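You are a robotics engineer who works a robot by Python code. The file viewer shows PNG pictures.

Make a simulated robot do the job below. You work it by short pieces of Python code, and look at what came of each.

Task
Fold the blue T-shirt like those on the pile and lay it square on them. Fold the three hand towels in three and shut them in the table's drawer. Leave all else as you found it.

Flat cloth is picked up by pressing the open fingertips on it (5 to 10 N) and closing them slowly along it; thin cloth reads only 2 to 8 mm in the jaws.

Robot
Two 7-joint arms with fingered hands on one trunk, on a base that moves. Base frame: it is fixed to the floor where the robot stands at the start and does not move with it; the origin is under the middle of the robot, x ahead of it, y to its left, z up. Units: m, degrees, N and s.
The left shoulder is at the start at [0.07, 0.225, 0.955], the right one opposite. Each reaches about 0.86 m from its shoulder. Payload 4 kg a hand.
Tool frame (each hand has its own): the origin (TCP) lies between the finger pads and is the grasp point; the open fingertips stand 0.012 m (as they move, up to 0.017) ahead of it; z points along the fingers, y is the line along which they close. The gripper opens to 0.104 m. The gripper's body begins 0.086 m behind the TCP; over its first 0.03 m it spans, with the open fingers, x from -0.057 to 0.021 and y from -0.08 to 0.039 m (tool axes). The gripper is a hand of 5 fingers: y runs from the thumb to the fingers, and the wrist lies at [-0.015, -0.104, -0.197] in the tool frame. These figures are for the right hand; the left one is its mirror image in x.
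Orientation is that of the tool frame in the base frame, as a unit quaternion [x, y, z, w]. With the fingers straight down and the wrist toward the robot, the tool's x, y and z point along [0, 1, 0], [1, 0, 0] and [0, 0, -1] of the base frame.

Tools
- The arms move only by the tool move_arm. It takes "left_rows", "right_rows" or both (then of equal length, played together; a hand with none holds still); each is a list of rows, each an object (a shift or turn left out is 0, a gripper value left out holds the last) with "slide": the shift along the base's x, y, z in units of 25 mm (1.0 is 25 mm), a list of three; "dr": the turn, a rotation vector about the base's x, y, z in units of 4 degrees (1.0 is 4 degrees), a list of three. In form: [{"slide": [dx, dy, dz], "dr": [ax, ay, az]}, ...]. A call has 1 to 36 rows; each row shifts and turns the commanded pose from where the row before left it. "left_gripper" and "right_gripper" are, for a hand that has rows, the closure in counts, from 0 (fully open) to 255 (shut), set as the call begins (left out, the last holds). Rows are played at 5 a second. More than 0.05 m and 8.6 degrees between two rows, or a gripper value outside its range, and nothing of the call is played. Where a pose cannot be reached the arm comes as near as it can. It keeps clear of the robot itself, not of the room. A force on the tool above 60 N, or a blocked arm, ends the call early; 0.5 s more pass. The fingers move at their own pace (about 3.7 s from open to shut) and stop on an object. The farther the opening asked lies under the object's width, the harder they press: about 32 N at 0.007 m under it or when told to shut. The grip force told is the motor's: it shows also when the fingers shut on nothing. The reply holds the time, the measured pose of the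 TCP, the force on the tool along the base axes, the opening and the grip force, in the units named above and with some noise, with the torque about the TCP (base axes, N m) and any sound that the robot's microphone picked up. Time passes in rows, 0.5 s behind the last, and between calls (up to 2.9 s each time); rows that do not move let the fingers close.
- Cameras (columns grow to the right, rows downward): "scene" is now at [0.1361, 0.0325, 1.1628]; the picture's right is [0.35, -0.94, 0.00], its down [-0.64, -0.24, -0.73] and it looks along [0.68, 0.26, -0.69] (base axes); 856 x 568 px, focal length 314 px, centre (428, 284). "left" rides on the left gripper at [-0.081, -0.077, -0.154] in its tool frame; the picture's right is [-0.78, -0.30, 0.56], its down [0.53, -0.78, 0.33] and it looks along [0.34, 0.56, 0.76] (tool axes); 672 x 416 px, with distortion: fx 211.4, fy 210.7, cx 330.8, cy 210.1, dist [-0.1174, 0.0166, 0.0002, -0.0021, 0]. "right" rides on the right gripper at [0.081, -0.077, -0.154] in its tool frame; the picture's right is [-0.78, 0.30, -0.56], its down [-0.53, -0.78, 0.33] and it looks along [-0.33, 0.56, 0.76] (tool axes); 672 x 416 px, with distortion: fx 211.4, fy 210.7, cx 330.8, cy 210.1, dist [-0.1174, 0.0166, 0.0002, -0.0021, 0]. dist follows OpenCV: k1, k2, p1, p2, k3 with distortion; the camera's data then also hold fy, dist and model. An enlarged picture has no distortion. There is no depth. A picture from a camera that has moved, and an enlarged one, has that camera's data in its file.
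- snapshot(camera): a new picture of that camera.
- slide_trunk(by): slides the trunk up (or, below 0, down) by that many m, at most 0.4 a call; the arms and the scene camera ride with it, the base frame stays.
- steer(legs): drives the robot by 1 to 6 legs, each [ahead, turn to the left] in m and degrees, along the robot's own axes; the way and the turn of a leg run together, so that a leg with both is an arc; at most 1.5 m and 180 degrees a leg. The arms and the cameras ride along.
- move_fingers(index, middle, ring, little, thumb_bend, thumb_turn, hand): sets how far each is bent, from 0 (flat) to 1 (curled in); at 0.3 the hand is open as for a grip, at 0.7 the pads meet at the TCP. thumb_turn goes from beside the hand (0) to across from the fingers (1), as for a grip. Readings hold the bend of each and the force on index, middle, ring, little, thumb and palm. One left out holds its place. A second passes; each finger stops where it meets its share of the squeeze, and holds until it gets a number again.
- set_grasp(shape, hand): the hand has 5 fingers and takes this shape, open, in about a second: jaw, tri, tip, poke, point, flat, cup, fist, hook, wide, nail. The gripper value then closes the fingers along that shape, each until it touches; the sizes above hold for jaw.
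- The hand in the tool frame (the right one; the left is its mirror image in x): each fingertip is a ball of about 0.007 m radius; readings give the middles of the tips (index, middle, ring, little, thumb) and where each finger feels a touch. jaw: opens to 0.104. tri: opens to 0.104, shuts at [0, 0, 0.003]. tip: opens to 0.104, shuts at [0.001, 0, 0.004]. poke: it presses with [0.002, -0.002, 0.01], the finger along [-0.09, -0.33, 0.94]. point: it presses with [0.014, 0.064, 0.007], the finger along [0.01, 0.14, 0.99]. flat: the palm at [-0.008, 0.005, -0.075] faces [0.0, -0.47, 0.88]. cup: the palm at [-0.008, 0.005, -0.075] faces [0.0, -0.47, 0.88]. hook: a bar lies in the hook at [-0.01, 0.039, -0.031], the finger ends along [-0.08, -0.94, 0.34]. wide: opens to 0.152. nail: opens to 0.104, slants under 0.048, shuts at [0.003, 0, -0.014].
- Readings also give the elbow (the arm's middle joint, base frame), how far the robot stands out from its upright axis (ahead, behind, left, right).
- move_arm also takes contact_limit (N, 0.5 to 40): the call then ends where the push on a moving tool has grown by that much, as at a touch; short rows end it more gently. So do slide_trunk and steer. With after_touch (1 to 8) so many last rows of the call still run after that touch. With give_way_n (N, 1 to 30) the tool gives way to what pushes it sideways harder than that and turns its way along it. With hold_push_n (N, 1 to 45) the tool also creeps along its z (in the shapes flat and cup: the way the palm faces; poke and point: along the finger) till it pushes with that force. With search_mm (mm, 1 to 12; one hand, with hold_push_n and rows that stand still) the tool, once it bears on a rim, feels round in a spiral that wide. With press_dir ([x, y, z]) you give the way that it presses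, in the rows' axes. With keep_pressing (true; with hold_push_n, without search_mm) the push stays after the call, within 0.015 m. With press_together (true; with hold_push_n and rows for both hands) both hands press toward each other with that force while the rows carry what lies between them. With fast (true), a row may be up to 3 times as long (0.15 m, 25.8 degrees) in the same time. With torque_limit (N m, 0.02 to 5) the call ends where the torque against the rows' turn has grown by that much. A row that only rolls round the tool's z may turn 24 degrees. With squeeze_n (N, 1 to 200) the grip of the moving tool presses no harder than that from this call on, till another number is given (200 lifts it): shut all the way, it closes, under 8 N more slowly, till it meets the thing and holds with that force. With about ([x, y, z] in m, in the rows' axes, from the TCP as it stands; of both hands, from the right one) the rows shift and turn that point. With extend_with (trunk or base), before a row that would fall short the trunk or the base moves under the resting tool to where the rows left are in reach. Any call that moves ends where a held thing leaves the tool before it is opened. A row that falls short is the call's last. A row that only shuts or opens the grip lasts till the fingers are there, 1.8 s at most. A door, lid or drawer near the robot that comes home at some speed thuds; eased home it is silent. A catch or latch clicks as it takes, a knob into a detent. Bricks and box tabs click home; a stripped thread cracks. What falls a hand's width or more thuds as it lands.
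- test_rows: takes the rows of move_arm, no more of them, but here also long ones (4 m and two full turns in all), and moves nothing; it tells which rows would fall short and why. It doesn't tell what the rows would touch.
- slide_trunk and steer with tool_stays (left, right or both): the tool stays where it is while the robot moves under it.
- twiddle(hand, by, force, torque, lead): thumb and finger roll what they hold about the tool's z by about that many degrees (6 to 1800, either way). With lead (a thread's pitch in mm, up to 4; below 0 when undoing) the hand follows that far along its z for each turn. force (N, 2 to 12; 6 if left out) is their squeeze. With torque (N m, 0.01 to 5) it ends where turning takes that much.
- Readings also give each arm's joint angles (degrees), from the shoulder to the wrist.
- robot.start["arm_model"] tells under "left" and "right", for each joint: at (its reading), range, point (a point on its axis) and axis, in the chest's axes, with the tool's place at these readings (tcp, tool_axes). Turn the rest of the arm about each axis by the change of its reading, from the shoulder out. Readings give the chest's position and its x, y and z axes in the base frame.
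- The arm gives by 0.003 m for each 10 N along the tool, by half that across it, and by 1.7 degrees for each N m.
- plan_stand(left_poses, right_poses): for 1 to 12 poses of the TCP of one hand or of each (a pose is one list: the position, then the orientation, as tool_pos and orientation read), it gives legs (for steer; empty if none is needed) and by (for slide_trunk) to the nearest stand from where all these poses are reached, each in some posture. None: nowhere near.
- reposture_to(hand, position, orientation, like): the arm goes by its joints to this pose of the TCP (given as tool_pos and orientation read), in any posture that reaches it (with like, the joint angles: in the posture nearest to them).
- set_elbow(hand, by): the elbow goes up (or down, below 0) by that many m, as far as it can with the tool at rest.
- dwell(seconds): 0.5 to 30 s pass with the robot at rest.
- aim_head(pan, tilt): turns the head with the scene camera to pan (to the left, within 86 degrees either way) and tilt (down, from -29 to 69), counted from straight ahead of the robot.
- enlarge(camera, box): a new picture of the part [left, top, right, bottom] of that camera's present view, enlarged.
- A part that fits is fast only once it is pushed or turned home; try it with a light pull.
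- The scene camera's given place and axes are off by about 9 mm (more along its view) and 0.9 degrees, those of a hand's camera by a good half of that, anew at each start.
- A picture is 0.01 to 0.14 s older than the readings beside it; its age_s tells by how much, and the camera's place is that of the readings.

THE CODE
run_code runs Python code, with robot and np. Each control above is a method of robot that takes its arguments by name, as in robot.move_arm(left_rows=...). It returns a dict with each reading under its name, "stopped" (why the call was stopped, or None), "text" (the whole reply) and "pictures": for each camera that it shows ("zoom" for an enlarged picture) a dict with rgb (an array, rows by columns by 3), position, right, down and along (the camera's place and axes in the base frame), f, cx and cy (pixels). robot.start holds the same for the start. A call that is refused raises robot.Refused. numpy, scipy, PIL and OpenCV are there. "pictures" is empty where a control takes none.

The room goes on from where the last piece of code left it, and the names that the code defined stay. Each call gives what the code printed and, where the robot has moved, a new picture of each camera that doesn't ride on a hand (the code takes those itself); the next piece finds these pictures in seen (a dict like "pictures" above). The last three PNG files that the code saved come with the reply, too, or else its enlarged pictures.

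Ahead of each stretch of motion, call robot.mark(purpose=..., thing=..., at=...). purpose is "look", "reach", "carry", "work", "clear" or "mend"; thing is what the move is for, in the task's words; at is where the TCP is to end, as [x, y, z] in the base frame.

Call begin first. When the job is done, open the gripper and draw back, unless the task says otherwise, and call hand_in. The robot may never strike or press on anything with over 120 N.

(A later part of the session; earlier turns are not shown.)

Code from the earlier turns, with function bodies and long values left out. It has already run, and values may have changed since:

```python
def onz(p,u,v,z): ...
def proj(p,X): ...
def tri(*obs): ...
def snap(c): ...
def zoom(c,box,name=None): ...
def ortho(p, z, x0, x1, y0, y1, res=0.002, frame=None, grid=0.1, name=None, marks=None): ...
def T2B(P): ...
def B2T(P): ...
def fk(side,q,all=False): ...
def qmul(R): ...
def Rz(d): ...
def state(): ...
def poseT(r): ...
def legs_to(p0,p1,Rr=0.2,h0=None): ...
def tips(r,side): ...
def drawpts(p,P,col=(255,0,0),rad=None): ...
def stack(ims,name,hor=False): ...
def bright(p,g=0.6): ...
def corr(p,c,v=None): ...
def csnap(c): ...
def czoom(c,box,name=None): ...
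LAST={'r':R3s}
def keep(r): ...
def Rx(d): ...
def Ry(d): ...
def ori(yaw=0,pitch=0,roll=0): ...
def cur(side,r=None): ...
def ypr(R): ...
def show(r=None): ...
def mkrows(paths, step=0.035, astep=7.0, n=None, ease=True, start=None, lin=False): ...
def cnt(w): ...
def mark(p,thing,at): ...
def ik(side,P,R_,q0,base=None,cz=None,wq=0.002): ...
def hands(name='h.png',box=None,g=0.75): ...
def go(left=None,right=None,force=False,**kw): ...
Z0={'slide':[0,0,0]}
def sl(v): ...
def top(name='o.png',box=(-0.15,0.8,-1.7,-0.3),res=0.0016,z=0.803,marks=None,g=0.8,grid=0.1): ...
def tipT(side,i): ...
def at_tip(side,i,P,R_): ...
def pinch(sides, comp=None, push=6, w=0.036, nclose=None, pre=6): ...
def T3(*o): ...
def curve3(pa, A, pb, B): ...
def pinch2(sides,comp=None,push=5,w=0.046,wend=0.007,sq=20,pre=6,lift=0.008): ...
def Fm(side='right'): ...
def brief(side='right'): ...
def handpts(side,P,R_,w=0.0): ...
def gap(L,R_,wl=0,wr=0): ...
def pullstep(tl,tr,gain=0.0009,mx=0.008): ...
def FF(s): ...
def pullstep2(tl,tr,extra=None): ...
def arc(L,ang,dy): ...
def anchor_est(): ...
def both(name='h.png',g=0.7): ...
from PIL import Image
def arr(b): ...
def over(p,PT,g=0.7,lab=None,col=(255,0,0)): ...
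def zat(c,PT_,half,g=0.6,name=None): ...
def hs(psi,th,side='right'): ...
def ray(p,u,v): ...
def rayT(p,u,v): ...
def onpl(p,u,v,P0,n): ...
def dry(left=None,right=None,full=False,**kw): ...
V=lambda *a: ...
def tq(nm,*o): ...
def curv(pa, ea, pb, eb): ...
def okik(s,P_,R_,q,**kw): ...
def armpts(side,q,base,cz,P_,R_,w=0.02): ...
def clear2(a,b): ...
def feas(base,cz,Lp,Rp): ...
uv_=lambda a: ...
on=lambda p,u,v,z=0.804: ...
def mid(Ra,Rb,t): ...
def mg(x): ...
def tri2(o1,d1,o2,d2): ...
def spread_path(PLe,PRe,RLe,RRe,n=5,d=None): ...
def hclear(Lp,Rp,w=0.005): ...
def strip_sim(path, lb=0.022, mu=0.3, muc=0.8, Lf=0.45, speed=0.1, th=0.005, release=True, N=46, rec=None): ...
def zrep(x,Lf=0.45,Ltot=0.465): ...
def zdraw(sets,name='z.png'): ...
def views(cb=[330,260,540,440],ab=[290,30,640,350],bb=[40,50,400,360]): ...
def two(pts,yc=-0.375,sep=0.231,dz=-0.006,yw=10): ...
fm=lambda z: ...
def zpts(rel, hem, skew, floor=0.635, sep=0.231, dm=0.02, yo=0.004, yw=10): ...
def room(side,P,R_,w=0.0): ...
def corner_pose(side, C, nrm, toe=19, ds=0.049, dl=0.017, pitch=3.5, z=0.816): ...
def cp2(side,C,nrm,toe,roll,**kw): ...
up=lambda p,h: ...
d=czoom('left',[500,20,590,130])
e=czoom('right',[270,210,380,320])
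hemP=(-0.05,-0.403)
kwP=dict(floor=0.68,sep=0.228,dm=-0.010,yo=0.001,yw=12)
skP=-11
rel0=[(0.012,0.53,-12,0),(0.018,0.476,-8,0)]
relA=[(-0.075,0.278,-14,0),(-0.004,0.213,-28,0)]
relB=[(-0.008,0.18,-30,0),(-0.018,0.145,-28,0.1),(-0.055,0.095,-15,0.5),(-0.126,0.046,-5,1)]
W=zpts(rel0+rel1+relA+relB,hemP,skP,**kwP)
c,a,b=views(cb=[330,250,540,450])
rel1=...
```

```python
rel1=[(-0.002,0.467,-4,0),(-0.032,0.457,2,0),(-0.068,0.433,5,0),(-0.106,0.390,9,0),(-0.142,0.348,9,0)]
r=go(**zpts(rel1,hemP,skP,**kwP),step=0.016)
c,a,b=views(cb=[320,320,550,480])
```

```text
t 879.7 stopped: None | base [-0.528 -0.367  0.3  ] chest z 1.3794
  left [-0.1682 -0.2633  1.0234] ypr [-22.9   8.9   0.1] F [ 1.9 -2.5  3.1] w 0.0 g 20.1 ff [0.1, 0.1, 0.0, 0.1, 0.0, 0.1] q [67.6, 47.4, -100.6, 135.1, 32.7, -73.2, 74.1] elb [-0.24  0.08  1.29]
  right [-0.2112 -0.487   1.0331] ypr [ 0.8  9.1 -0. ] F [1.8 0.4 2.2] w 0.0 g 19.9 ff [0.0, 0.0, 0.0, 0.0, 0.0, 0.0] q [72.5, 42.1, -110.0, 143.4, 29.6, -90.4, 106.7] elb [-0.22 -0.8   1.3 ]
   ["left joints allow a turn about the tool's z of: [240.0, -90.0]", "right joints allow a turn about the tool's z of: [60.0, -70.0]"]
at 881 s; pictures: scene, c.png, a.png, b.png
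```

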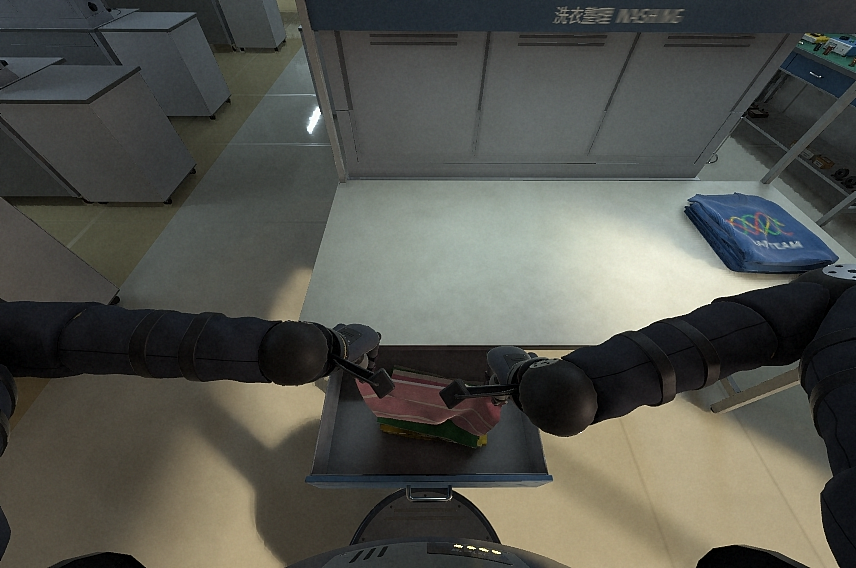

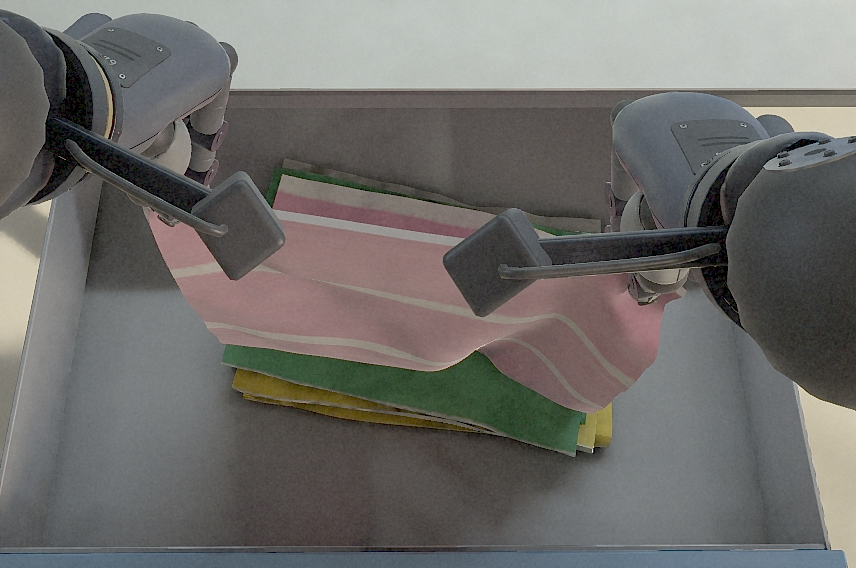

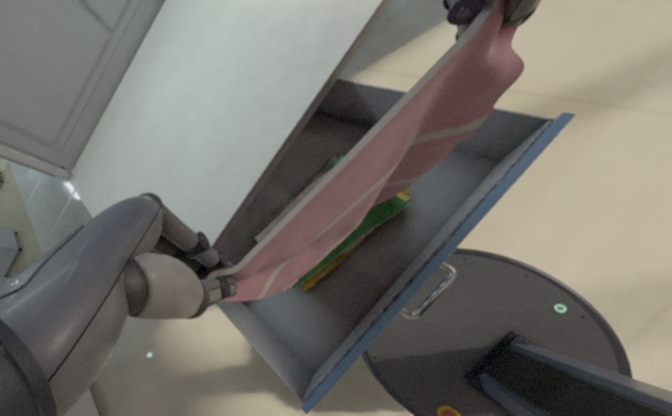

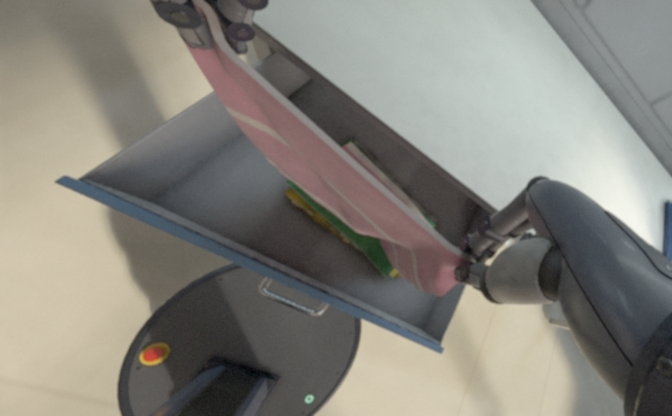

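```python
for q,z in [((281,175),0.678),((380,193),0.682),((490,214),0.686),((555,234),0.687)]: print(on(c,*q,z))
for q in [(225,343),(330,358),(430,371),(480,350),(595,412)]: print('bulge',on(c,*q,0.71),on(c,*q,0.76))
```

```text
[-0.0179 -0.277   0.678 ]
[-0.0355 -0.3597  0.682 ]
[-0.0552 -0.4489  0.686 ]
[-0.0722 -0.4999  0.687 ]
bulge [-0.1598 -0.2469  0.71  ] [-0.1732 -0.2541  0.76  ]
bulge [-0.1707 -0.3242  0.71  ] [-0.1834 -0.3269  0.76  ]
bulge [-0.1801 -0.3968  0.71  ] [-0.1922 -0.3952  0.76  ]
bulge [-0.1659 -0.4337  0.71  ] [-0.1789 -0.43    0.76  ]
bulge [-0.2082 -0.5132  0.71  ] [-0.2187 -0.5048  0.76  ]
at 881 s; pictures: none, as the robot has not moved
```

```python
hemP=(-0.049,-0.412); skP=-12.5
relA=[(-0.143,0.338,10,0),(-0.075,0.277,-5,0),(-0.004,0.211,-24,0)]
print(dry(**zpts(relA,hemP,skP,**kwP),step=0.016))
r=go(**zpts(relA,hemP,skP,**kwP),step=0.016)
c=czoom('scene',[320,310,550,470]); Image.fromarray(arr(bright(c,0.5))).save('c.png')
```

```text
(15, 'every row is in reach')
t 884.0 stopped: None | base [-0.528 -0.367  0.3  ] chest z 1.3779
  left [-0.0284 -0.2991  0.8862] ypr [-24.7 -23.5   0.1] F [ 0.5 -1.4  2.5] w 0.0 g 20.2 ff [0.0, 0.0, 0.0, 0.1, 0.0, 0.0] q [42.0, 37.9, -95.1, 97.1, -29.7, -42.0, 96.9] elb [-0.28  0.04  1.17]
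  right [-0.0775 -0.5218  0.8961] ypr [  0.1 -23.9  -0.4] F [-0.2  0.4  0.1] w 0.0 g 20.1 ff [0.0, 0.0, 0.0, 0.0, 0.0, 0.0] q [56.3, 38.0, -122.5, 108.9, -23.8, -79.0, 122.2] elb [-0.24 -0.78  1.22]
   ["left joints allow a turn about the tool's z of: [310.0, -170.0]", "right joints allow a turn about the tool's z of: [110.0, -320.0]"]
at 884 s; pictures: scene, c.png
```

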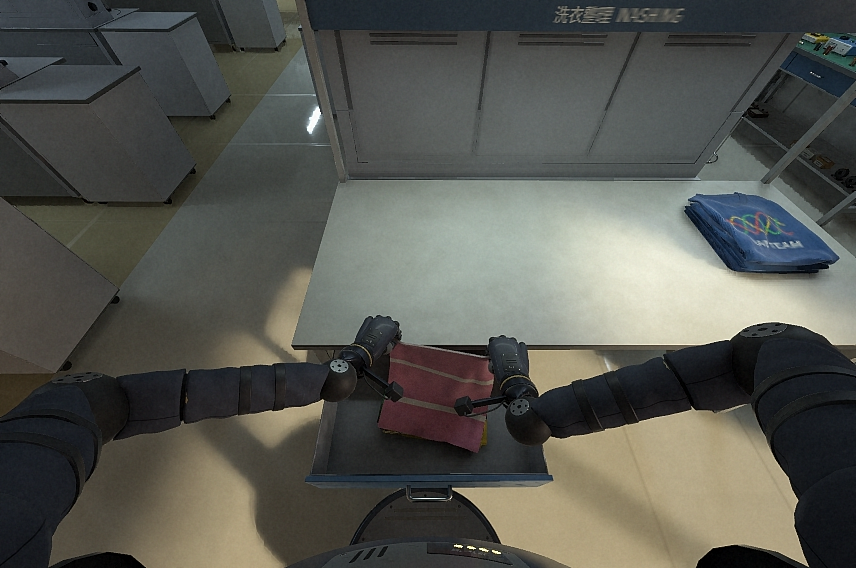

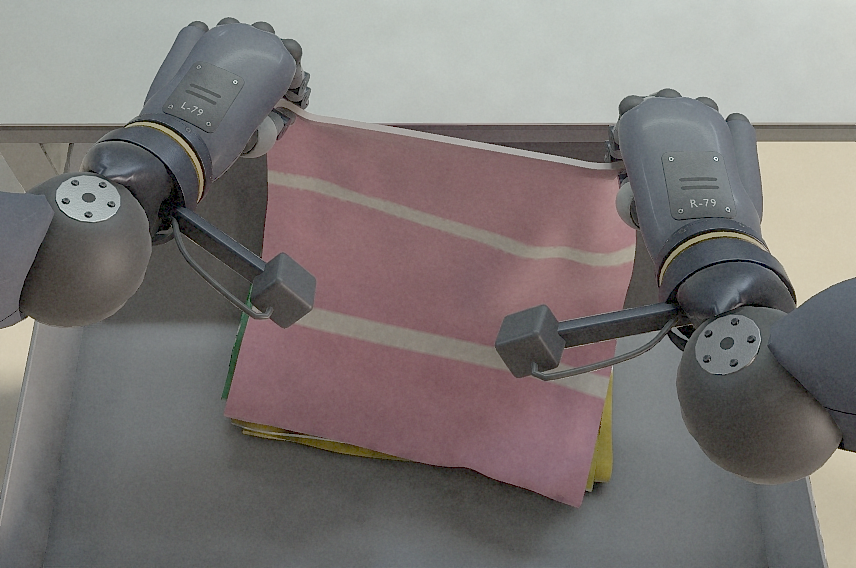

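```python
ax=uv_(-13); H0=V(-0.049,-0.412,0); ay=uv_(77)
for nm,q,z in [('fL',(224,415),0.688),('fM',(410,461),0.692),('fR',(580,507),0.692),('sL',(305,317),0.69),('sM',(450,348),0.692),('sR',(604,388),0.692),('eL',(250,315),0.69),('eR',(612,365),0.69)]:
    P_=on(c,*q,z); print(nm,P_,round((P_-H0)@ax,4),round((P_-H0)@ay,4))
```

```text
fL [-0.18   -0.2456  0.688 ] -0.1651 0.1327
fM [-0.2128 -0.3822  0.692 ] -0.1663 -0.0078
fR [-0.2431 -0.5012  0.692 ] -0.1691 -0.1306
sL [-0.1099 -0.3022  0.69  ] -0.084 0.0933
sM [-0.1345 -0.4136  0.692 ] -0.0829 -0.0208
sR [-0.1641 -0.5274  0.692 ] -0.0862 -0.1383
eL [-0.1081 -0.2595  0.69  ] -0.0919 0.1353
eR [-0.1471 -0.5358  0.69  ] -0.0677 -0.1427
at 884 s; pictures: none, as the robot has not moved
```

```python
r=go(**zpts([(0.010,0.243,-24,0)],hemP,skP,**kwP),step=0.012,quiet=True)
c=czoom('scene',[320,310,550,470]); Image.fromarray(arr(bright(c,0.5))).save('c.png')
```

```text
at 886 s; pictures: scene, c.png
```

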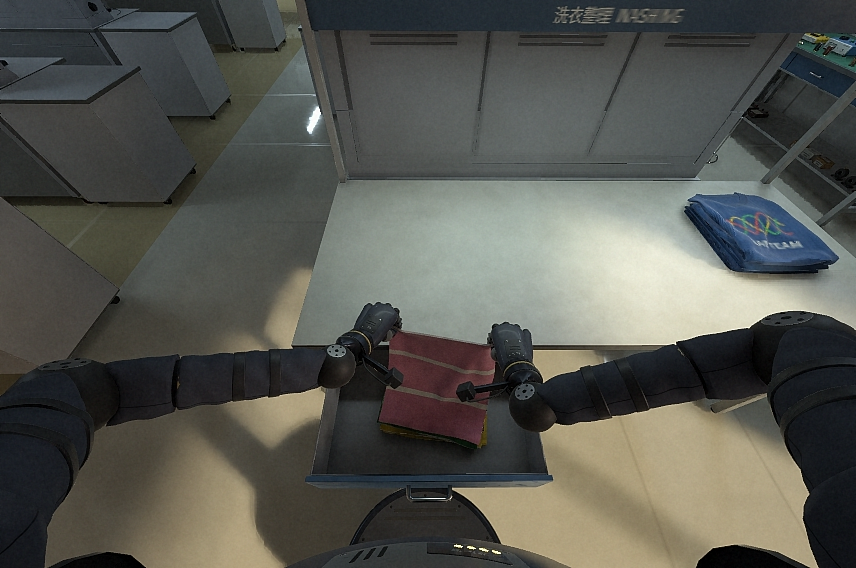

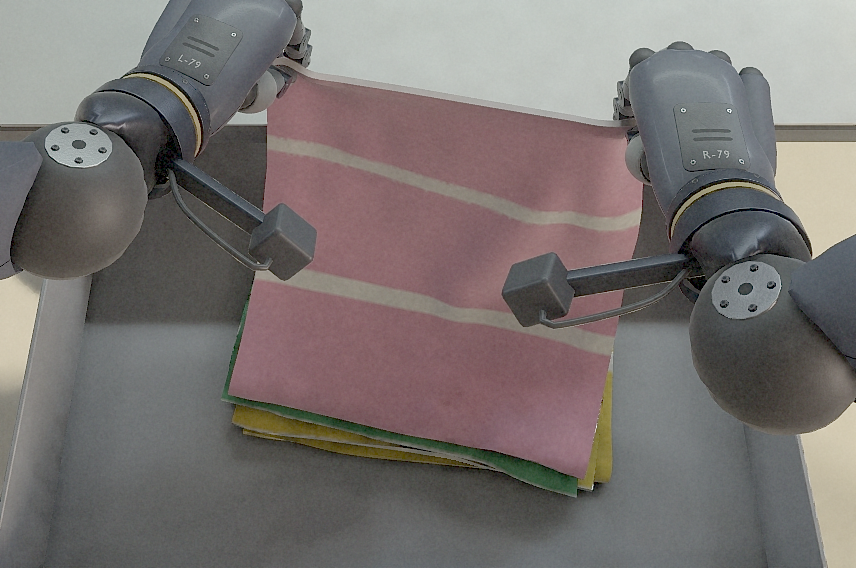

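```python
for nm,q,z in [('fL',(230,395),0.69),('fM',(410,435),0.694),('fR',(585,478),0.694),('sL',(300,279),0.70),('sM',(450,312),0.70),('sR',(611,346),0.70)]:
    P_=on(c,*q,z); print(nm,P_,round((P_-H0)@ax,4),round((P_-H0)@ay,4))
show()
```

```text
fL [-0.1663 -0.2489  0.69  ] -0.151 0.1325
fM [-0.1956 -0.3824  0.694 ] -0.1495 -0.0041
fR [-0.2248 -0.5065  0.694 ] -0.15 -0.1316
sL [-0.0834 -0.2975  0.7   ] -0.0593 0.1038
sM [-0.1096 -0.4141  0.7   ] -0.0586 -0.0157
sR [-0.1357 -0.535   0.7   ] -0.0568 -0.1394
t 885.8 stopped: None | base [-0.528 -0.367  0.3  ] chest z 1.3789
  left [-0.0139 -0.3013  0.9177] ypr [-24.5 -24.1  -0.1] F [ 1.3 -1.1 -0.2] w 0.0 g 19.9 ff [0.0, 0.0, 0.1, 0.1, 0.0, 0.0] q [45.9, 39.0, -95.3, 100.4, -24.7, -42.9, 94.3] elb [-0.27  0.05  1.19]
  right [-0.0634 -0.524   0.9277] ypr [ -0.7 -24.3   0.2] F [ 2.3 -1.1 -2.5] w 0.0 g 20.2 ff [0.1, 0.1, 0.0, 0.0, 0.0, 0.0] q [60.0, 40.2, -121.4, 112.9, -20.9, -78.9, 120.0] elb [-0.24 -0.79  1.24]
   ["left joints allow a turn about the tool's z of: [310.0, -170.0]", "right joints allow a turn about the tool's z of: [90.0, -330.0]"]
at 886 s; pictures: none, as the robot has not moved
```

```python
relB=[(0.002,0.20,-27,0),(-0.008,0.16,-28,0),(-0.022,0.13,-24,0.1),(-0.058,0.09,-14,0.5),(-0.118,0.05,-4,1)]
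W=zpts(relB,hemP,skP,**kwP)
print([(room('left',*l),room('right',*r_)) for l,r_ in zip(W['left'],W['right'])])
mark('work','pink hand towel',V(-0.18,-0.385,0.72))
r=go(**W,step=0.016)
c=czoom('scene',[320,335,550,495]); Image.fromarray(arr(bright(c,0.5))).save('c.png'); both('h.png',0.6)
```

```text
[(0.069, 0.102), (0.031, 0.081), (0.015, 0.083), (0.032, 0.088), (0.079, 0.052)]
t 890.2 stopped: None | base [-0.528 -0.367  0.3  ] chest z 1.3787
  left [-0.1347 -0.2754  0.7304] ypr [-24.2  -3.9   0.2] F [ 1.9 -1.3  2.8] w 0.0 g 19.9 ff [0.0, 0.1, 0.0, 0.1, 0.0, 0.0] q [33.6, 30.4, -102.2, 80.5, -22.0, -38.0, 96.3] elb [-0.3   0.01  1.13]
  right [-0.1933 -0.4956  0.7302] ypr [-0.6 -4.2 -0.2] F [ 3.4 -2.1  0.1] w 0.0 g 20.4 ff [0.0, 0.1, 0.0, 0.0, 0.0, 0.0] q [40.2, 25.9, -124.0, 87.6, -15.9, -67.6, 128.1] elb [-0.27 -0.72  1.14]
   ["left joints allow a turn about the tool's z of: [310.0, -160.0]", "right joints allow a turn about the tool's z of: [140.0, -80.0]"]
at 890 s; pictures: scene, c.png, h.png
```

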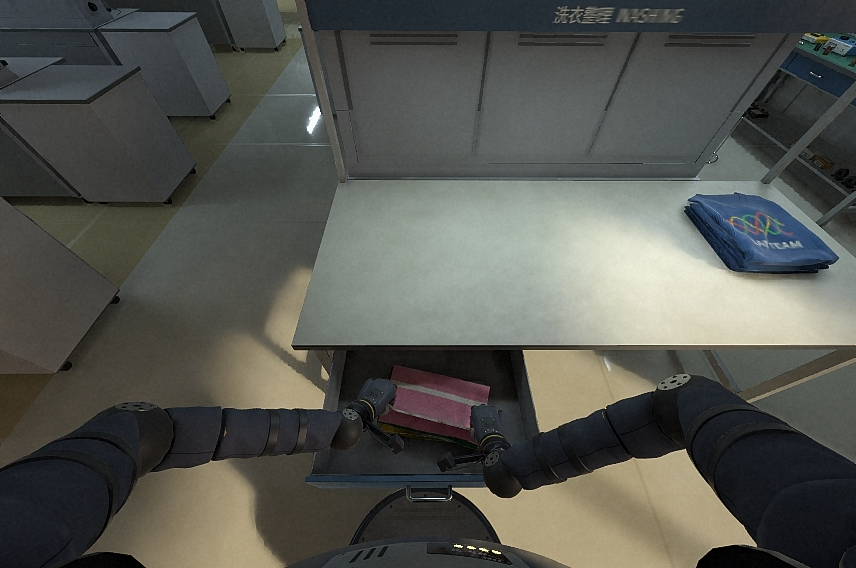

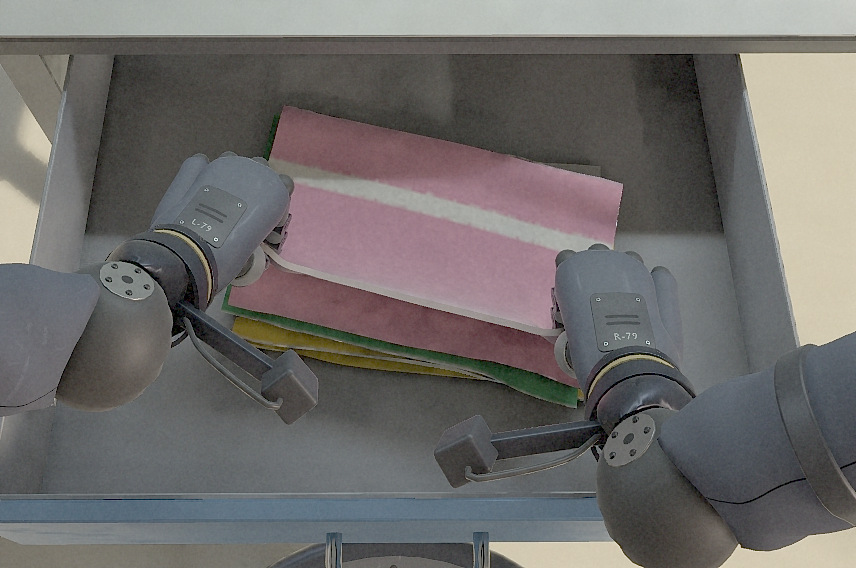

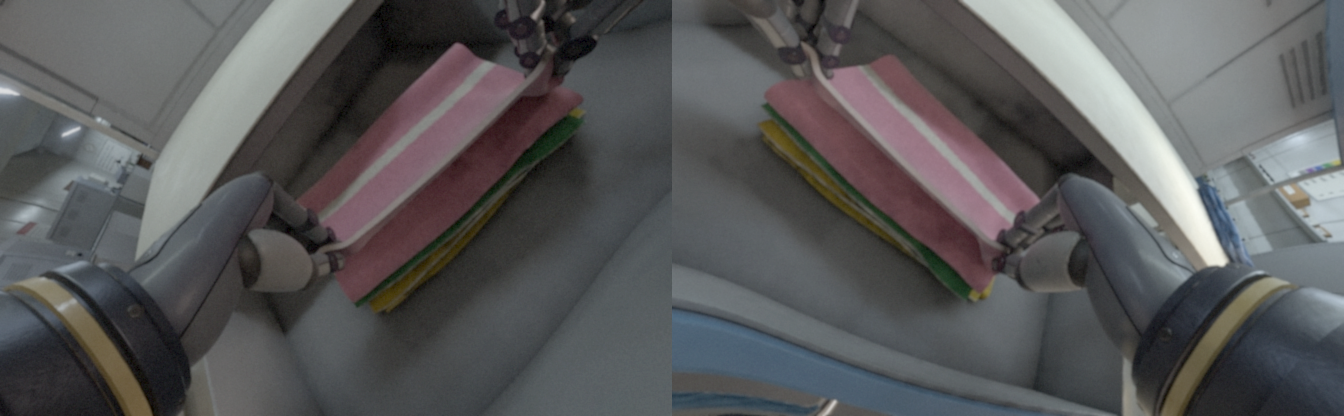

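```python
al=csnap('left'); br=csnap('right'); G=H0+V(0,0,0.7)
for nm,o_ in [('f2L',((c,286,106),(br,219,55))),('f2R',((c,623,185),(al,460,43))),('sL',((c,272,166),(br,193,67))),('sR',((c,590,247),(al,489,63)))]:
    P_,e_=T3(*o_); print(nm,P_,e_.round(4) if hasattr(e_,'round') else e_,round((P_-H0)@ax,4),round((P_-H0)@ay,4))
for nm,q,z in [('f2L',(286,106),0.695),('f2R',(623,185),0.70),('sL',(272,166),0.70),('sM',(440,207),0.70)]:
    P_=on(c,*q,z); print(nm,P_,round((P_-H0)@ax,4),round((P_-H0)@ay,4))
```

```text
f2L [-0.0159 -0.2792  0.6991] [0.0043, 0.0043] 0.0024 0.1368
f2R [-0.0857 -0.5513  0.7055] [0.0031, 0.0031] -0.0044 -0.144
sL [-0.0628 -0.2732  0.6951] [0.0011, 0.0011] -0.0447 0.1321
sR [-0.1335 -0.5202  0.7052] [0.0039, 0.0039] -0.058 -0.1244
f2L [-0.0116 -0.2823  0.695 ] 0.0073 0.1348
f2R [-0.0807 -0.5513  0.7   ] 0.0004 -0.1429
sL [-0.0639 -0.2746  0.7   ] -0.0454 0.1305
sM [-0.0971 -0.4069  0.7   ] -0.048 -0.0059
at 890 s; pictures: none, as the robot has not moved
```

```python
r=go(**zpts([(-0.130,0.036,-8,1)],hemP,skP,**kwP),step=0.008,quiet=True)
mark('clear','pink hand towel',V(-0.17,-0.385,0.85))
r=keep(robot.move_arm(left_rows=[Z0]*5,right_rows=[Z0]*5,left_gripper=cnt(0.03),right_gripper=cnt(0.03)));print(r['stopped'],r['left_width'],r['right_width'])
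pL,RL=cur('left'); pR,RR=cur('right')
Lw=[(pL-ax*0.012+ay*0.03+V(0,0,0.004),RL),(pL-ax*0.012+ay*0.05+V(0,0,0.045),ori(-22,-5)),(V(-0.13,-0.19,0.86),ori(-15,-8))]
Rw=[(pR-ax*0.010-ay*0.032+V(0,0,0.004),ori(0,-5)),(pR-ax*0.008-ay*0.052+V(0,0,0.045),ori(3,-3)),(V(-0.15,-0.60,0.86),ori(10,-5))]
print([(room('left',*l,0.03),room('right',*r_,0.03)) for l,r_ in zip(Lw,Rw)])
r=go(left=Lw,right=Rw,step=0.02)
c=czoom('scene',[340,345,530,475]); Image.fromarray(arr(bright(c,0.5))).save('c.png'); both('h.png',0.6)
```

```text
None 0.0305 0.0311
[(0.077, 0.022), (0.066, 0.038), (0.108, 0.104)]
t 896.5 stopped: None | base [-0.528 -0.367  0.3  ] chest z 1.378
  left [-0.1303 -0.1896  0.8603] ypr [-15.1  -7.7  -0. ] F [ 1.8 -1.7 -0.4] w 0.0305 g 0.1 ff [0.0, 0.0, 0.0, 0.1, 0.1, 0.0] q [38.7, 53.4, -99.0, 111.3, -17.2, -49.3, 93.8] elb [-0.33  0.11  1.21]
  right [-0.15   -0.6005  0.8601] ypr [10.  -5.2 -0. ] F [ 0.3 -0.   0. ] w 0.0311 g 0.0 ff [0.0, 0.1, 0.0, 0.0, 0.0, 0.0] q [54.0, 57.1, -119.9, 113.6, -19.1, -51.5, 109.3] elb [-0.31 -0.86  1.26]
   ["left joints allow a turn about the tool's z of: [310.0, -130.0]", "right joints allow a turn about the tool's z of: [120.0, -310.0]"]
at 897 s; pictures: scene, c.png, h.png
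```

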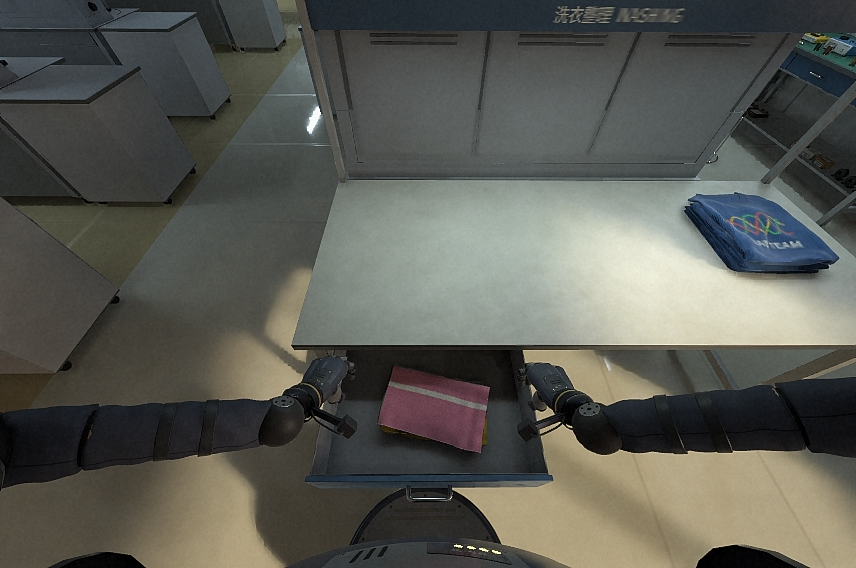

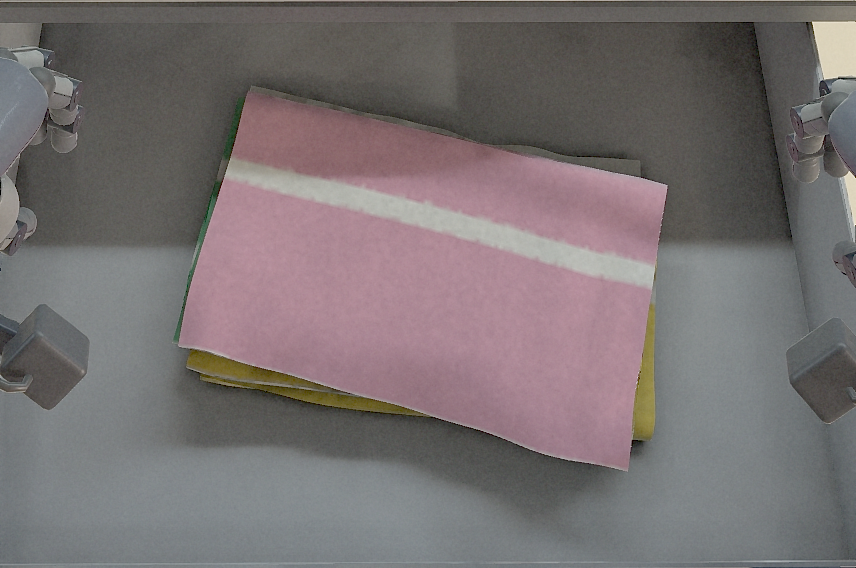

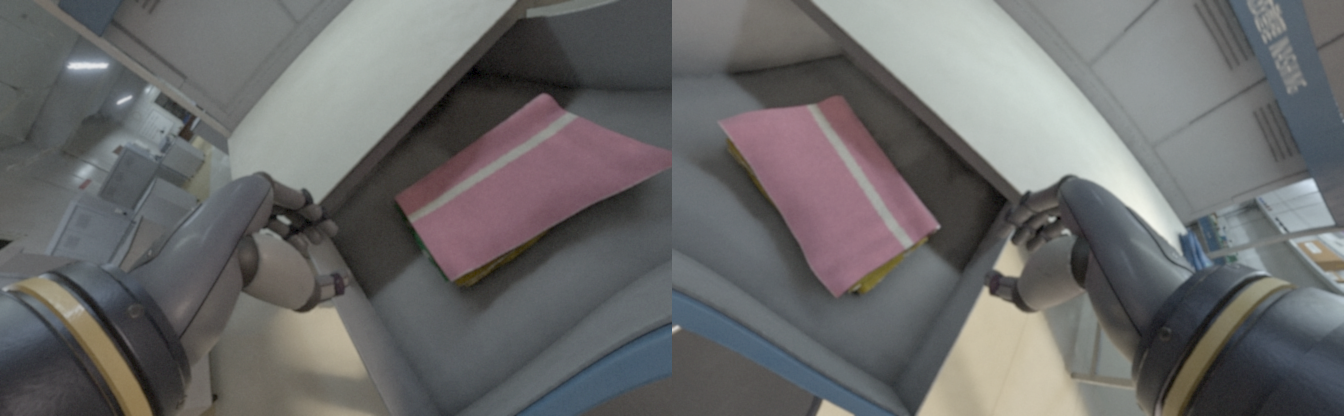

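```python
al=csnap('left'); br=csnap('right')
for nm,o_ in [('f2L',((c,249,91),(al,395,198),(br,170,98))),('f2R',((c,667,185),(al,546,94),(br,268,228))),('topL',((c,179,346),(al,451,281),(br,47,122))),('topR',((c,627,470),(br,165,296)))]:
    P_,e_=T3(*o_); print(nm,P_,np.round(e_,4),round((P_-H0)@ax,4),round((P_-H0)@ay,4))
qLn=np.array(LAST['r']['left_joint angles']); qRn=np.array(LAST['r']['right_joint angles'])
for bx in (-0.528,-0.60):
  for cz in (1.378,1.25):
    for yaw,pt in ((-20,-25),(-35,-25),(-35,-40)):
        print(bx,cz,yaw,pt,[okik('left',V(x,-0.30,0.735),ori(yaw,pt),qLn,base=np.array([bx,-0.367,0.3]),cz=cz)[:2] for x in (-0.325,-0.15,0.015)])
```

```text
f2L [-0.0181 -0.2794  0.6974] [0.0019 0.0008 0.0012] 0.0003 0.1362
f2R [-0.0871 -0.5511  0.703 ] [0.0043 0.0034 0.001 ] -0.0058 -0.1441
topL [-0.1746 -0.2466  0.6926] [0.0003 0.0003 0.0003] -0.1596 0.1329
topR [-0.2419 -0.5082  0.6898] [0.0003 0.0003] -0.1663 -0.1371
-0.528 1.378 -20 -25 [(np.True_, [13, 26, -115, 80, -66, -74, 126]), (np.True_, [26, 25, -107, 74, -58, -55, 127]), (np.True_, [38, 14, -106, 47, -58, -36, 141])]
-0.528 1.378 -35 -25 [(np.True_, [19, 30, -121, 82, -73, -64, 127]), (np.True_, [32, 28, -114, 73, -69, -45, 135]), (np.True_, [45, 12, -126, 42, -75, -34, 168])]
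-0.528 1.378 -35 -40 [(np.True_, [17, 22, -129, 65, -82, -81, 142]), (np.True_, [31, 20, -127, 58, -78, -66, 154]), (False, [36, 11, -114, 32, -90, -47, 171])]
-0.528 1.25 -20 -25 [(np.True_, [13, 39, -111, 112, -65, -78, 105]), (np.True_, [29, 39, -100, 106, -46, -60, 103]), (np.True_, [41, 31, -93, 85, -33, -41, 102])]
-0.528 1.25 -35 -25 [(np.True_, [19, 45, -114, 114, -68, -63, 104]), (np.True_, [32, 44, -101, 105, -51, -42, 104]), (np.True_, [40, 34, -88, 82, -40, -20, 100])]
-0.528 1.25 -35 -40 [(np.True_, [21, 40, -123, 102, -86, -75, 120]), (np.True_, [35, 40, -113, 96, -77, -56, 129]), (np.True_, [49, 31, -113, 74, -76, -43, 148])]
-0.6 1.378 -20 -25 [(np.True_, [18, 27, -112, 80, -62, -67, 126]), (np.True_, [31, 22, -105, 65, -56, -47, 130]), (False, [38, -1, -98, 15, -90, -23, 171])]
-0.6 1.378 -35 -25 [(np.True_, [25, 30, -117, 80, -70, -56, 129]), (np.True_, [38, 24, -115, 63, -70, -39, 144]), (False, [36, -2, -40, 7, -20, 26, 36])]
-0.6 1.378 -35 -40 [(np.True_, [23, 23, -128, 65, -80, -74, 145]), (np.True_, [36, 15, -129, 48, -77, -61, 163]), (False, [39, 6, -110, 24, -90, -37, 171])]
-0.6 1.25 -20 -25 [(np.True_, [20, 40, -107, 112, -57, -71, 104]), (np.True_, [35, 36, -97, 99, -39, -52, 103]), (np.True_, [46, 25, -91, 70, -30, -30, 103])]
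-0.6 1.25 -35 -25 [(np.True_, [25, 46, -109, 112, -61, -54, 104]), (np.True_, [37, 41, -95, 97, -45, -33, 103]), (np.True_, [42, 26, -80, 65, -34, -8, 92])]
-0.6 1.25 -35 -40 [(np.True_, [27, 41, -118, 102, -82, -67, 123]), (np.True_, [41, 37, -111, 89, -75, -49, 136]), (np.True_, [56, 22, -120, 58, -78, -41, 165])]
at 897 s; pictures: none, as the robot has not moved
```

```python
def edge_clear(P,R_):
    Hp,Hr=handpts('left',P,R_,0.0); return round(float((np.hypot(np.maximum(0,-Hp[:,0]),np.maximum(0,0.775-Hp[:,2]))-Hr).min()),3), round(float((Hp[:,0]+Hr).max()-P[0]),3)
for yaw,pt,z in ((-15,-38,0.70),(-10,-42,0.70),(-20,-42,0.70),(-10,-48,0.70),(-10,-42,0.715)):
    Rp=ori(yaw,pt)
    Lw=[(V(-0.27,-0.24,0.85),ori(-15,-20)),(V(-0.345,-0.28,0.78),Rp),(V(-0.335,-0.295,z),Rp),(V(0.03,-0.295,z),Rp)]
    print(yaw,pt,z,edge_clear(V(0.022,-0.295,z),Rp),dry(left=Lw,step=0.045,lin=True))
```

```text
-15 -38 0.7 (-0.014, 0.025) (18, 'left hand would fall short: row 17, 18 (row 17: joint 7 at its end (1 is at the shoulder); short by 0.034 m and 0.0 degrees; the last pose is in reach with the trunk moved by -0.1 m; with extend_with the robot looks for a place fr')
-10 -42 0.7 (-0.006, 0.021) (18, 'left hand would fall short: row 16, 17, 18 (row 16: the arm is stretched; short by 0.028 m and 0.0 degrees; the last pose is in reach with the trunk moved by -0.1 m; with extend_with the robot looks for a place from which the rows')
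-20 -42 0.7 (-0.014, 0.028) (18, 'left hand would fall short: row 16, 17, 18 (row 16: joint 7 at its end (1 is at the shoulder); short by 0.028 m and 0.0 degrees; the last pose is in reach with the trunk moved by -0.1 m; with extend_with the robot looks for a plac')
-10 -48 0.7 (-0.001, 0.02) (19, 'left hand would fall short: row 15, 16, 17, 18, 19 (row 15: the arm is stretched; short by 0.021 m and 0.0 degrees; the last pose is in reach with the trunk moved by -0.15 m; with extend_with the robot looks for a place from which')
-10 -42 0.715 (-0.01, 0.021) (18, "left hand would fall short: row 17, 18 (row 17: the arm would meet the robot's body; short by 0.028 m and 0.0 degrees; the last pose is in reach with the trunk moved by -0.1 m; with extend_with the robot looks for a place from whi")
at 897 s; pictures: scene
```

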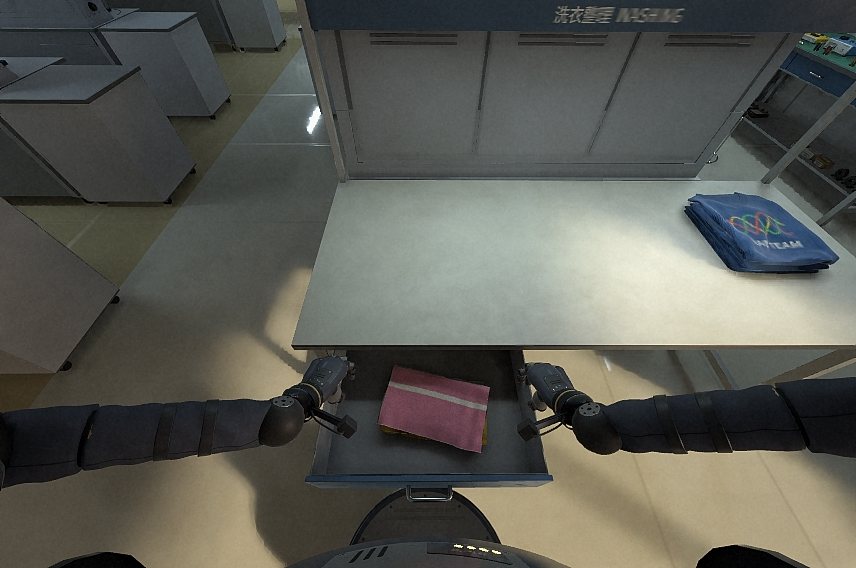

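```python
show()
```

```text
t 896.5 stopped: None | base [-0.528 -0.367  0.3  ] chest z 1.378
  left [-0.1303 -0.1896  0.8603] ypr [-15.1  -7.7  -0. ] F [ 1.8 -1.7 -0.4] w 0.0305 g 0.1 ff [0.0, 0.0, 0.0, 0.1, 0.1, 0.0] q [38.7, 53.4, -99.0, 111.3, -17.2, -49.3, 93.8] elb [-0.33  0.11  1.21]
  right [-0.15   -0.6005  0.8601] ypr [10.  -5.2 -0. ] F [ 0.3 -0.   0. ] w 0.0311 g 0.0 ff [0.0, 0.1, 0.0, 0.0, 0.0, 0.0] q [54.0, 57.1, -119.9, 113.6, -19.1, -51.5, 109.3] elb [-0.31 -0.86  1.26]
   ["left joints allow a turn about the tool's z of: [310.0, -130.0]", "right joints allow a turn about the tool's z of: [120.0, -310.0]"]
at 897 s; pictures: none, as the robot has not moved
```

```python
for dz in (0.15,0.2):
  for (p0,y0) in ((-30,-15),(-40,-25),(-45,-35)):
    up=V(0,0,dz)
    P0=V(-0.345,-0.275,0.68)
    path=[(V(-0.25,-0.23,0.88+0.02),ori(-15,-15)),(P0+up,ori(y0,p0)),(V(-0.31,-0.278,0.68)+up,ori(y0,p0)),(V(-0.15,-0.28,0.68)+up,mid(ori(y0,p0),ori(-10,-58),0.6)),(V(0.02,-0.28,0.68)+up,ori(-10,-58))]
    print(dz,p0,y0,dry(left=path,step=0.045,lin=True))
    print('   lead',edge_clear(P0,ori(y0,p0)))
print(edge_clear(V(0.02,-0.28,0.68),ori(-10,-58)),edge_clear(V(0.02,-0.28,0.675),ori(-10,-62)))
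print(dry(right=[(V(-0.16,-0.72,1.08),ori(10,-20))]))
p=csnap('scene'); Image.fromarray(p['rgb']).save('s.png')
```

```text
0.15 -30 -15 (16, 'every row is in reach')
   lead (0.319, 0.031)
0.15 -40 -25 (17, 'every row is in reach')
   lead (0.319, 0.031)
0.15 -45 -35 (18, 'every row is in reach')
   lead (0.316, 0.037)
0.2 -30 -15 (15, 'every row is in reach')
   lead (0.319, 0.031)
0.2 -40 -25 (17, 'every row is in reach')
   lead (0.319, 0.031)
0.2 -45 -35 (18, 'every row is in reach')
   lead (0.316, 0.037)
(0.024, 0.019) (0.032, 0.019)
(9, 'every row is in reach')
at 897 s; pictures: scene, s.png
```

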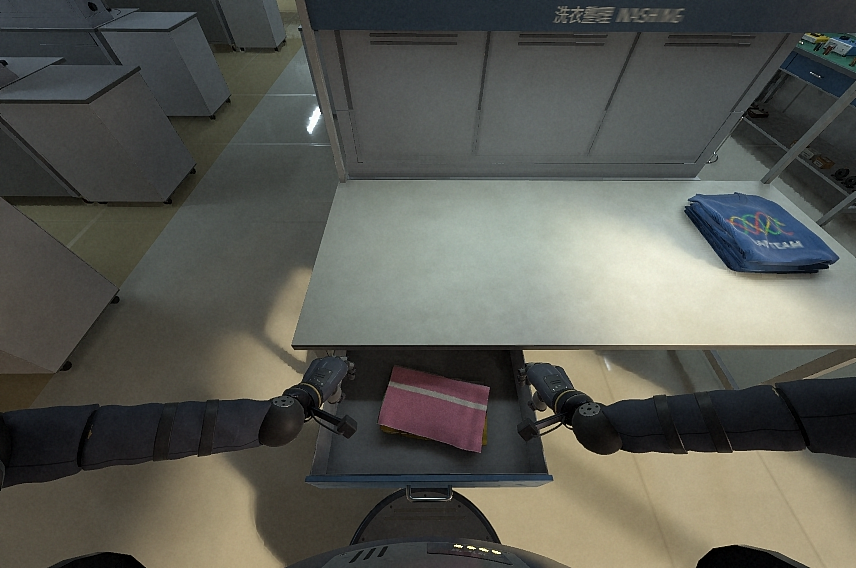

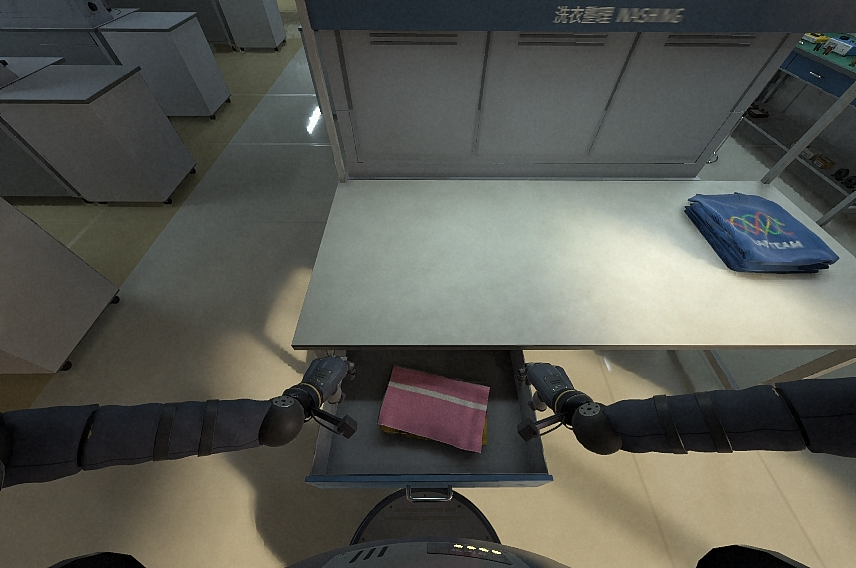

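```python
mark('reach',"the table's drawer",V(-0.352,-0.275,0.68))
r=go(left=[(V(-0.25,-0.235,0.86),ori(-15,-18)),(V(-0.352,-0.275,0.83),ori(-15,-30))],right=[(V(-0.155,-0.66,0.96),ori(10,-12)),(V(-0.17,-0.72,1.05),ori(10,-20))],lg=cnt(0.004),rg=cnt(0.09),step=0.04)
print('room',[room('left',V(-0.352,-0.275,z),ori(-15,-30),0.005) for z in (0.83,0.78,0.74,0.68)])
r=keep(robot.slide_trunk(by=-0.15))
show()
p=csnap('left'); Image.fromarray(arr(bright(p,0.6))).save('l.png')
```

```text
t 898.6 stopped: None | base [-0.528 -0.367  0.3  ] chest z 1.378
  left [-0.3521 -0.2756  0.8304] ypr [-14.9 -30.3  -0.2] F [ 3.4 -0.3  0.3] w 0.0036 g 0.1 ff [0.0, 0.0, 0.1, 0.0, 0.1, 0.0] q [5.3, 37.3, -110.0, 100.3, -75.4, -83.6, 116.5] elb [-0.44  0.04  1.1 ]
  right [-0.1708 -0.7194  1.0509] ypr [  9.9 -20.1   0.1] F [ 0.6 -1.1 -2.5] w 0.0918 g 0.1 ff [0.0, 0.0, 0.1, 0.1, 0.0, 0.0] q [64.7, 103.3, -115.3, 136.3, -34.5, -28.2, 107.5] elb [-0.52 -0.92  1.4 ]
   ["left joints allow a turn about the tool's z of: [270.0, -160.0]", "right joints allow a turn about the tool's z of: [40.0, -280.0]"]
room [0.072, 0.029, 0.02, 0.015]
t 901.0 stopped: None | base [-0.528 -0.367  0.3  ] chest z 1.2287
  left [-0.3515 -0.2755  0.6805] ypr [-14.9 -30.2  -0.2] F [ 3.2 -1.3  2.2] w 0.0036 g 0.0 ff [0.0, 0.0, 0.0, 0.0, 0.0, 0.1] q [5.6, 37.2, -110.3, 100.3, -75.0, -83.7, 116.5] elb [-0.44  0.04  0.96]
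  right [-0.1709 -0.7197  0.9004] ypr [ 10.  -20.    0.1] F [ 2.7  0.7 -0.6] w 0.0918 g 0.0 ff [0.1, 0.0, 0.1, 0.0, 0.1, 0.1] q [67.2, 103.5, -117.6, 136.1, -34.0, -27.9, 106.6] elb [-0.52 -0.92  1.24]
at 901 s; pictures: scene, l.png
```

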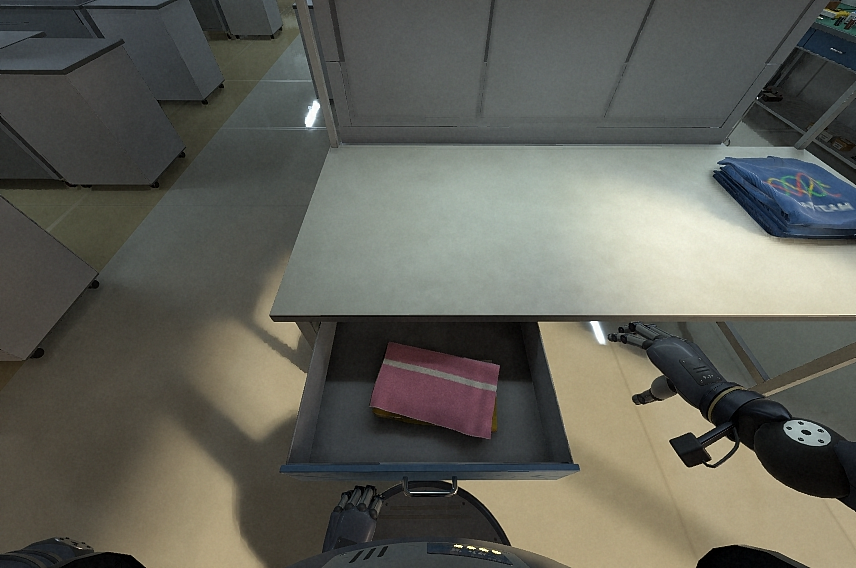

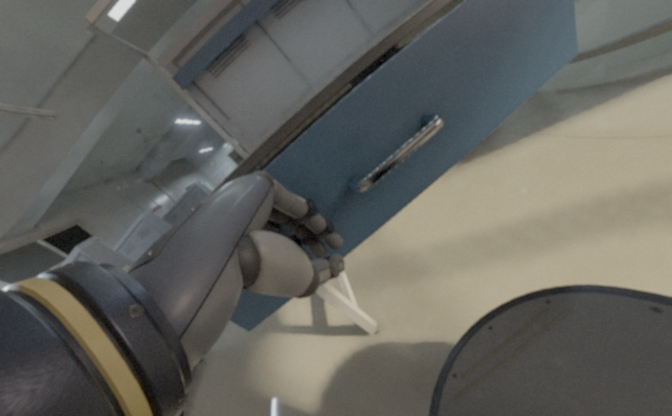

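```python
mark('work',"the table's drawer",V(0.018,-0.28,0.678))
R0=ori(-15,-30); R1=ori(-10,-60)
r=go(left=[(V(-0.32,-0.276,0.68),R0),(V(-0.16,-0.278,0.679),mid(R0,R1,0.7)),(V(-0.03,-0.28,0.678),R1)],step=0.016,lin=True)
p=csnap('left'); Image.fromarray(arr(bright(p,0.6))).save('l.png')
```

```text
t 905.7 stopped: None | base [-0.528 -0.367  0.3  ] chest z 1.2289
  left [-0.0348 -0.2805  0.677 ] ypr [ -9.8 -59.7  -0.4] F [-6.8 -2.  -0.2] w 0.0039 g 0.0 ff [0.1, 6.3, 2.2, 0.0, 0.0, 0.0] q [25.0, 18.2, -99.0, 54.7, -82.4, -76.8, 146.6] elb [-0.33 -0.06  0.94]
  right [-0.1714 -0.7199  0.9004] ypr [  9.9 -20.1   0.1] F [ 2.2 -1.4 -1.5] w 0.0918 g 0.0 ff [0.0, 0.0, 0.1, 0.0, 0.0, 0.0] q [67.2, 103.4, -117.6, 136.1, -34.1, -28.0, 106.7] elb [-0.52 -0.92  1.24]
   ["left joints allow a turn about the tool's z of: [320.0, -60.0]"]
at 906 s; pictures: scene, l.png
```

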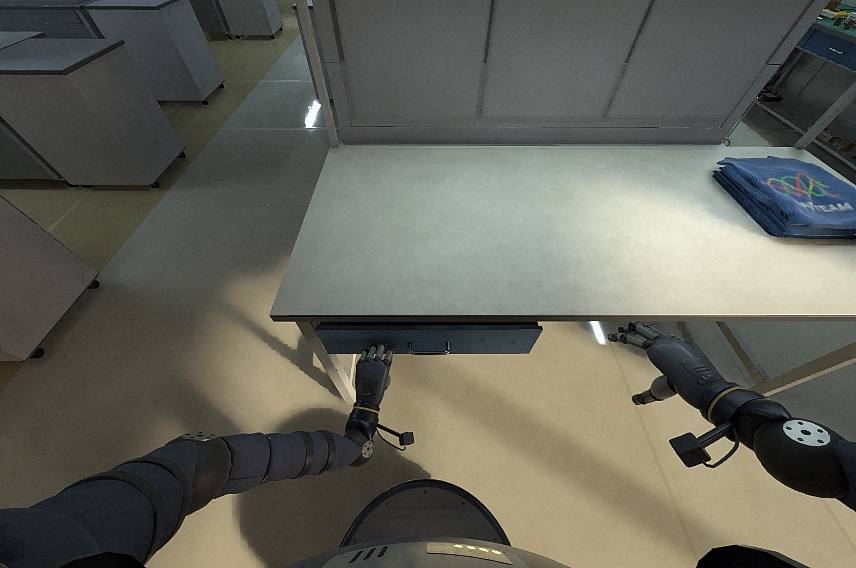

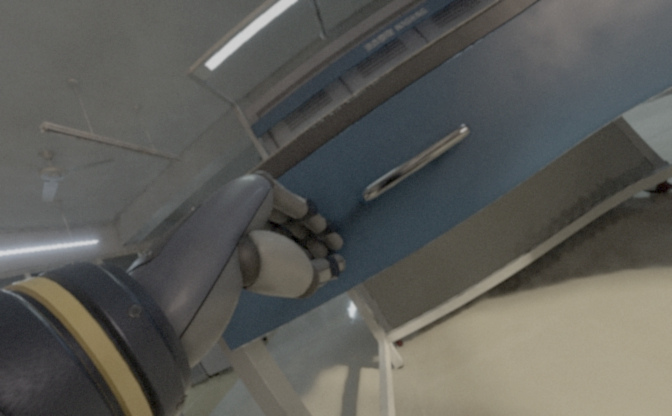

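```python
print(edge_clear(V(0.035,-0.28,0.677),ori(-10,-60)))
r=go(left=[(V(0.036,-0.28,0.677),ori(-10,-60))],step=0.005,lin=True,ease=False,contact_limit=14)
print([l for l in r['text'].split('\n') if 'sound' in l.lower() or 'heard' in l.lower()])
p=csnap('left'); Image.fromarray(arr(bright(p,0.6))).save('l.png')
```

```text
(0.024, 0.019)
t 908.9 stopped: stopped in row 14 (left hand): the force on the tool changed by as much as was asked; the commanded pose now lies on the row's line, as far along as the tool got | base [-0.527 -0.367  0.3  ] chest z 1.2288
  left [ 0.0127 -0.28    0.677 ] ypr [ -9.8 -60.3  -0.1] F [-3.9 -0.3  0.8] w 0.0036 g 0.2 ff [0.0, 9.2, 0.0, 0.0, 0.0, 0.0] q [27.9, 13.6, -97.6, 44.5, -82.8, -72.8, 152.2] elb [-0.31 -0.09  0.94]
  right [-0.1717 -0.7196  0.9007] ypr [  9.9 -20.1   0.1] F [ 1.9 -1.2 -1.6] w 0.0918 g 0.0 ff [0.0, 0.0, 0.0, 0.1, 0.1, 0.1] q [67.2, 103.4, -117.6, 136.1, -34.1, -27.9, 106.7] elb [-0.52 -0.92  1.24]
   ["left joints allow a turn about the tool's z of: [110.0, -50.0]", 'heard: thud', "stopped in row 14 (left hand): the force on the tool changed by as much as was asked; the commanded pose now lies on the row's line, as far along as the tool got"]
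['heard: thud']
at 909 s; pictures: scene, l.png
```

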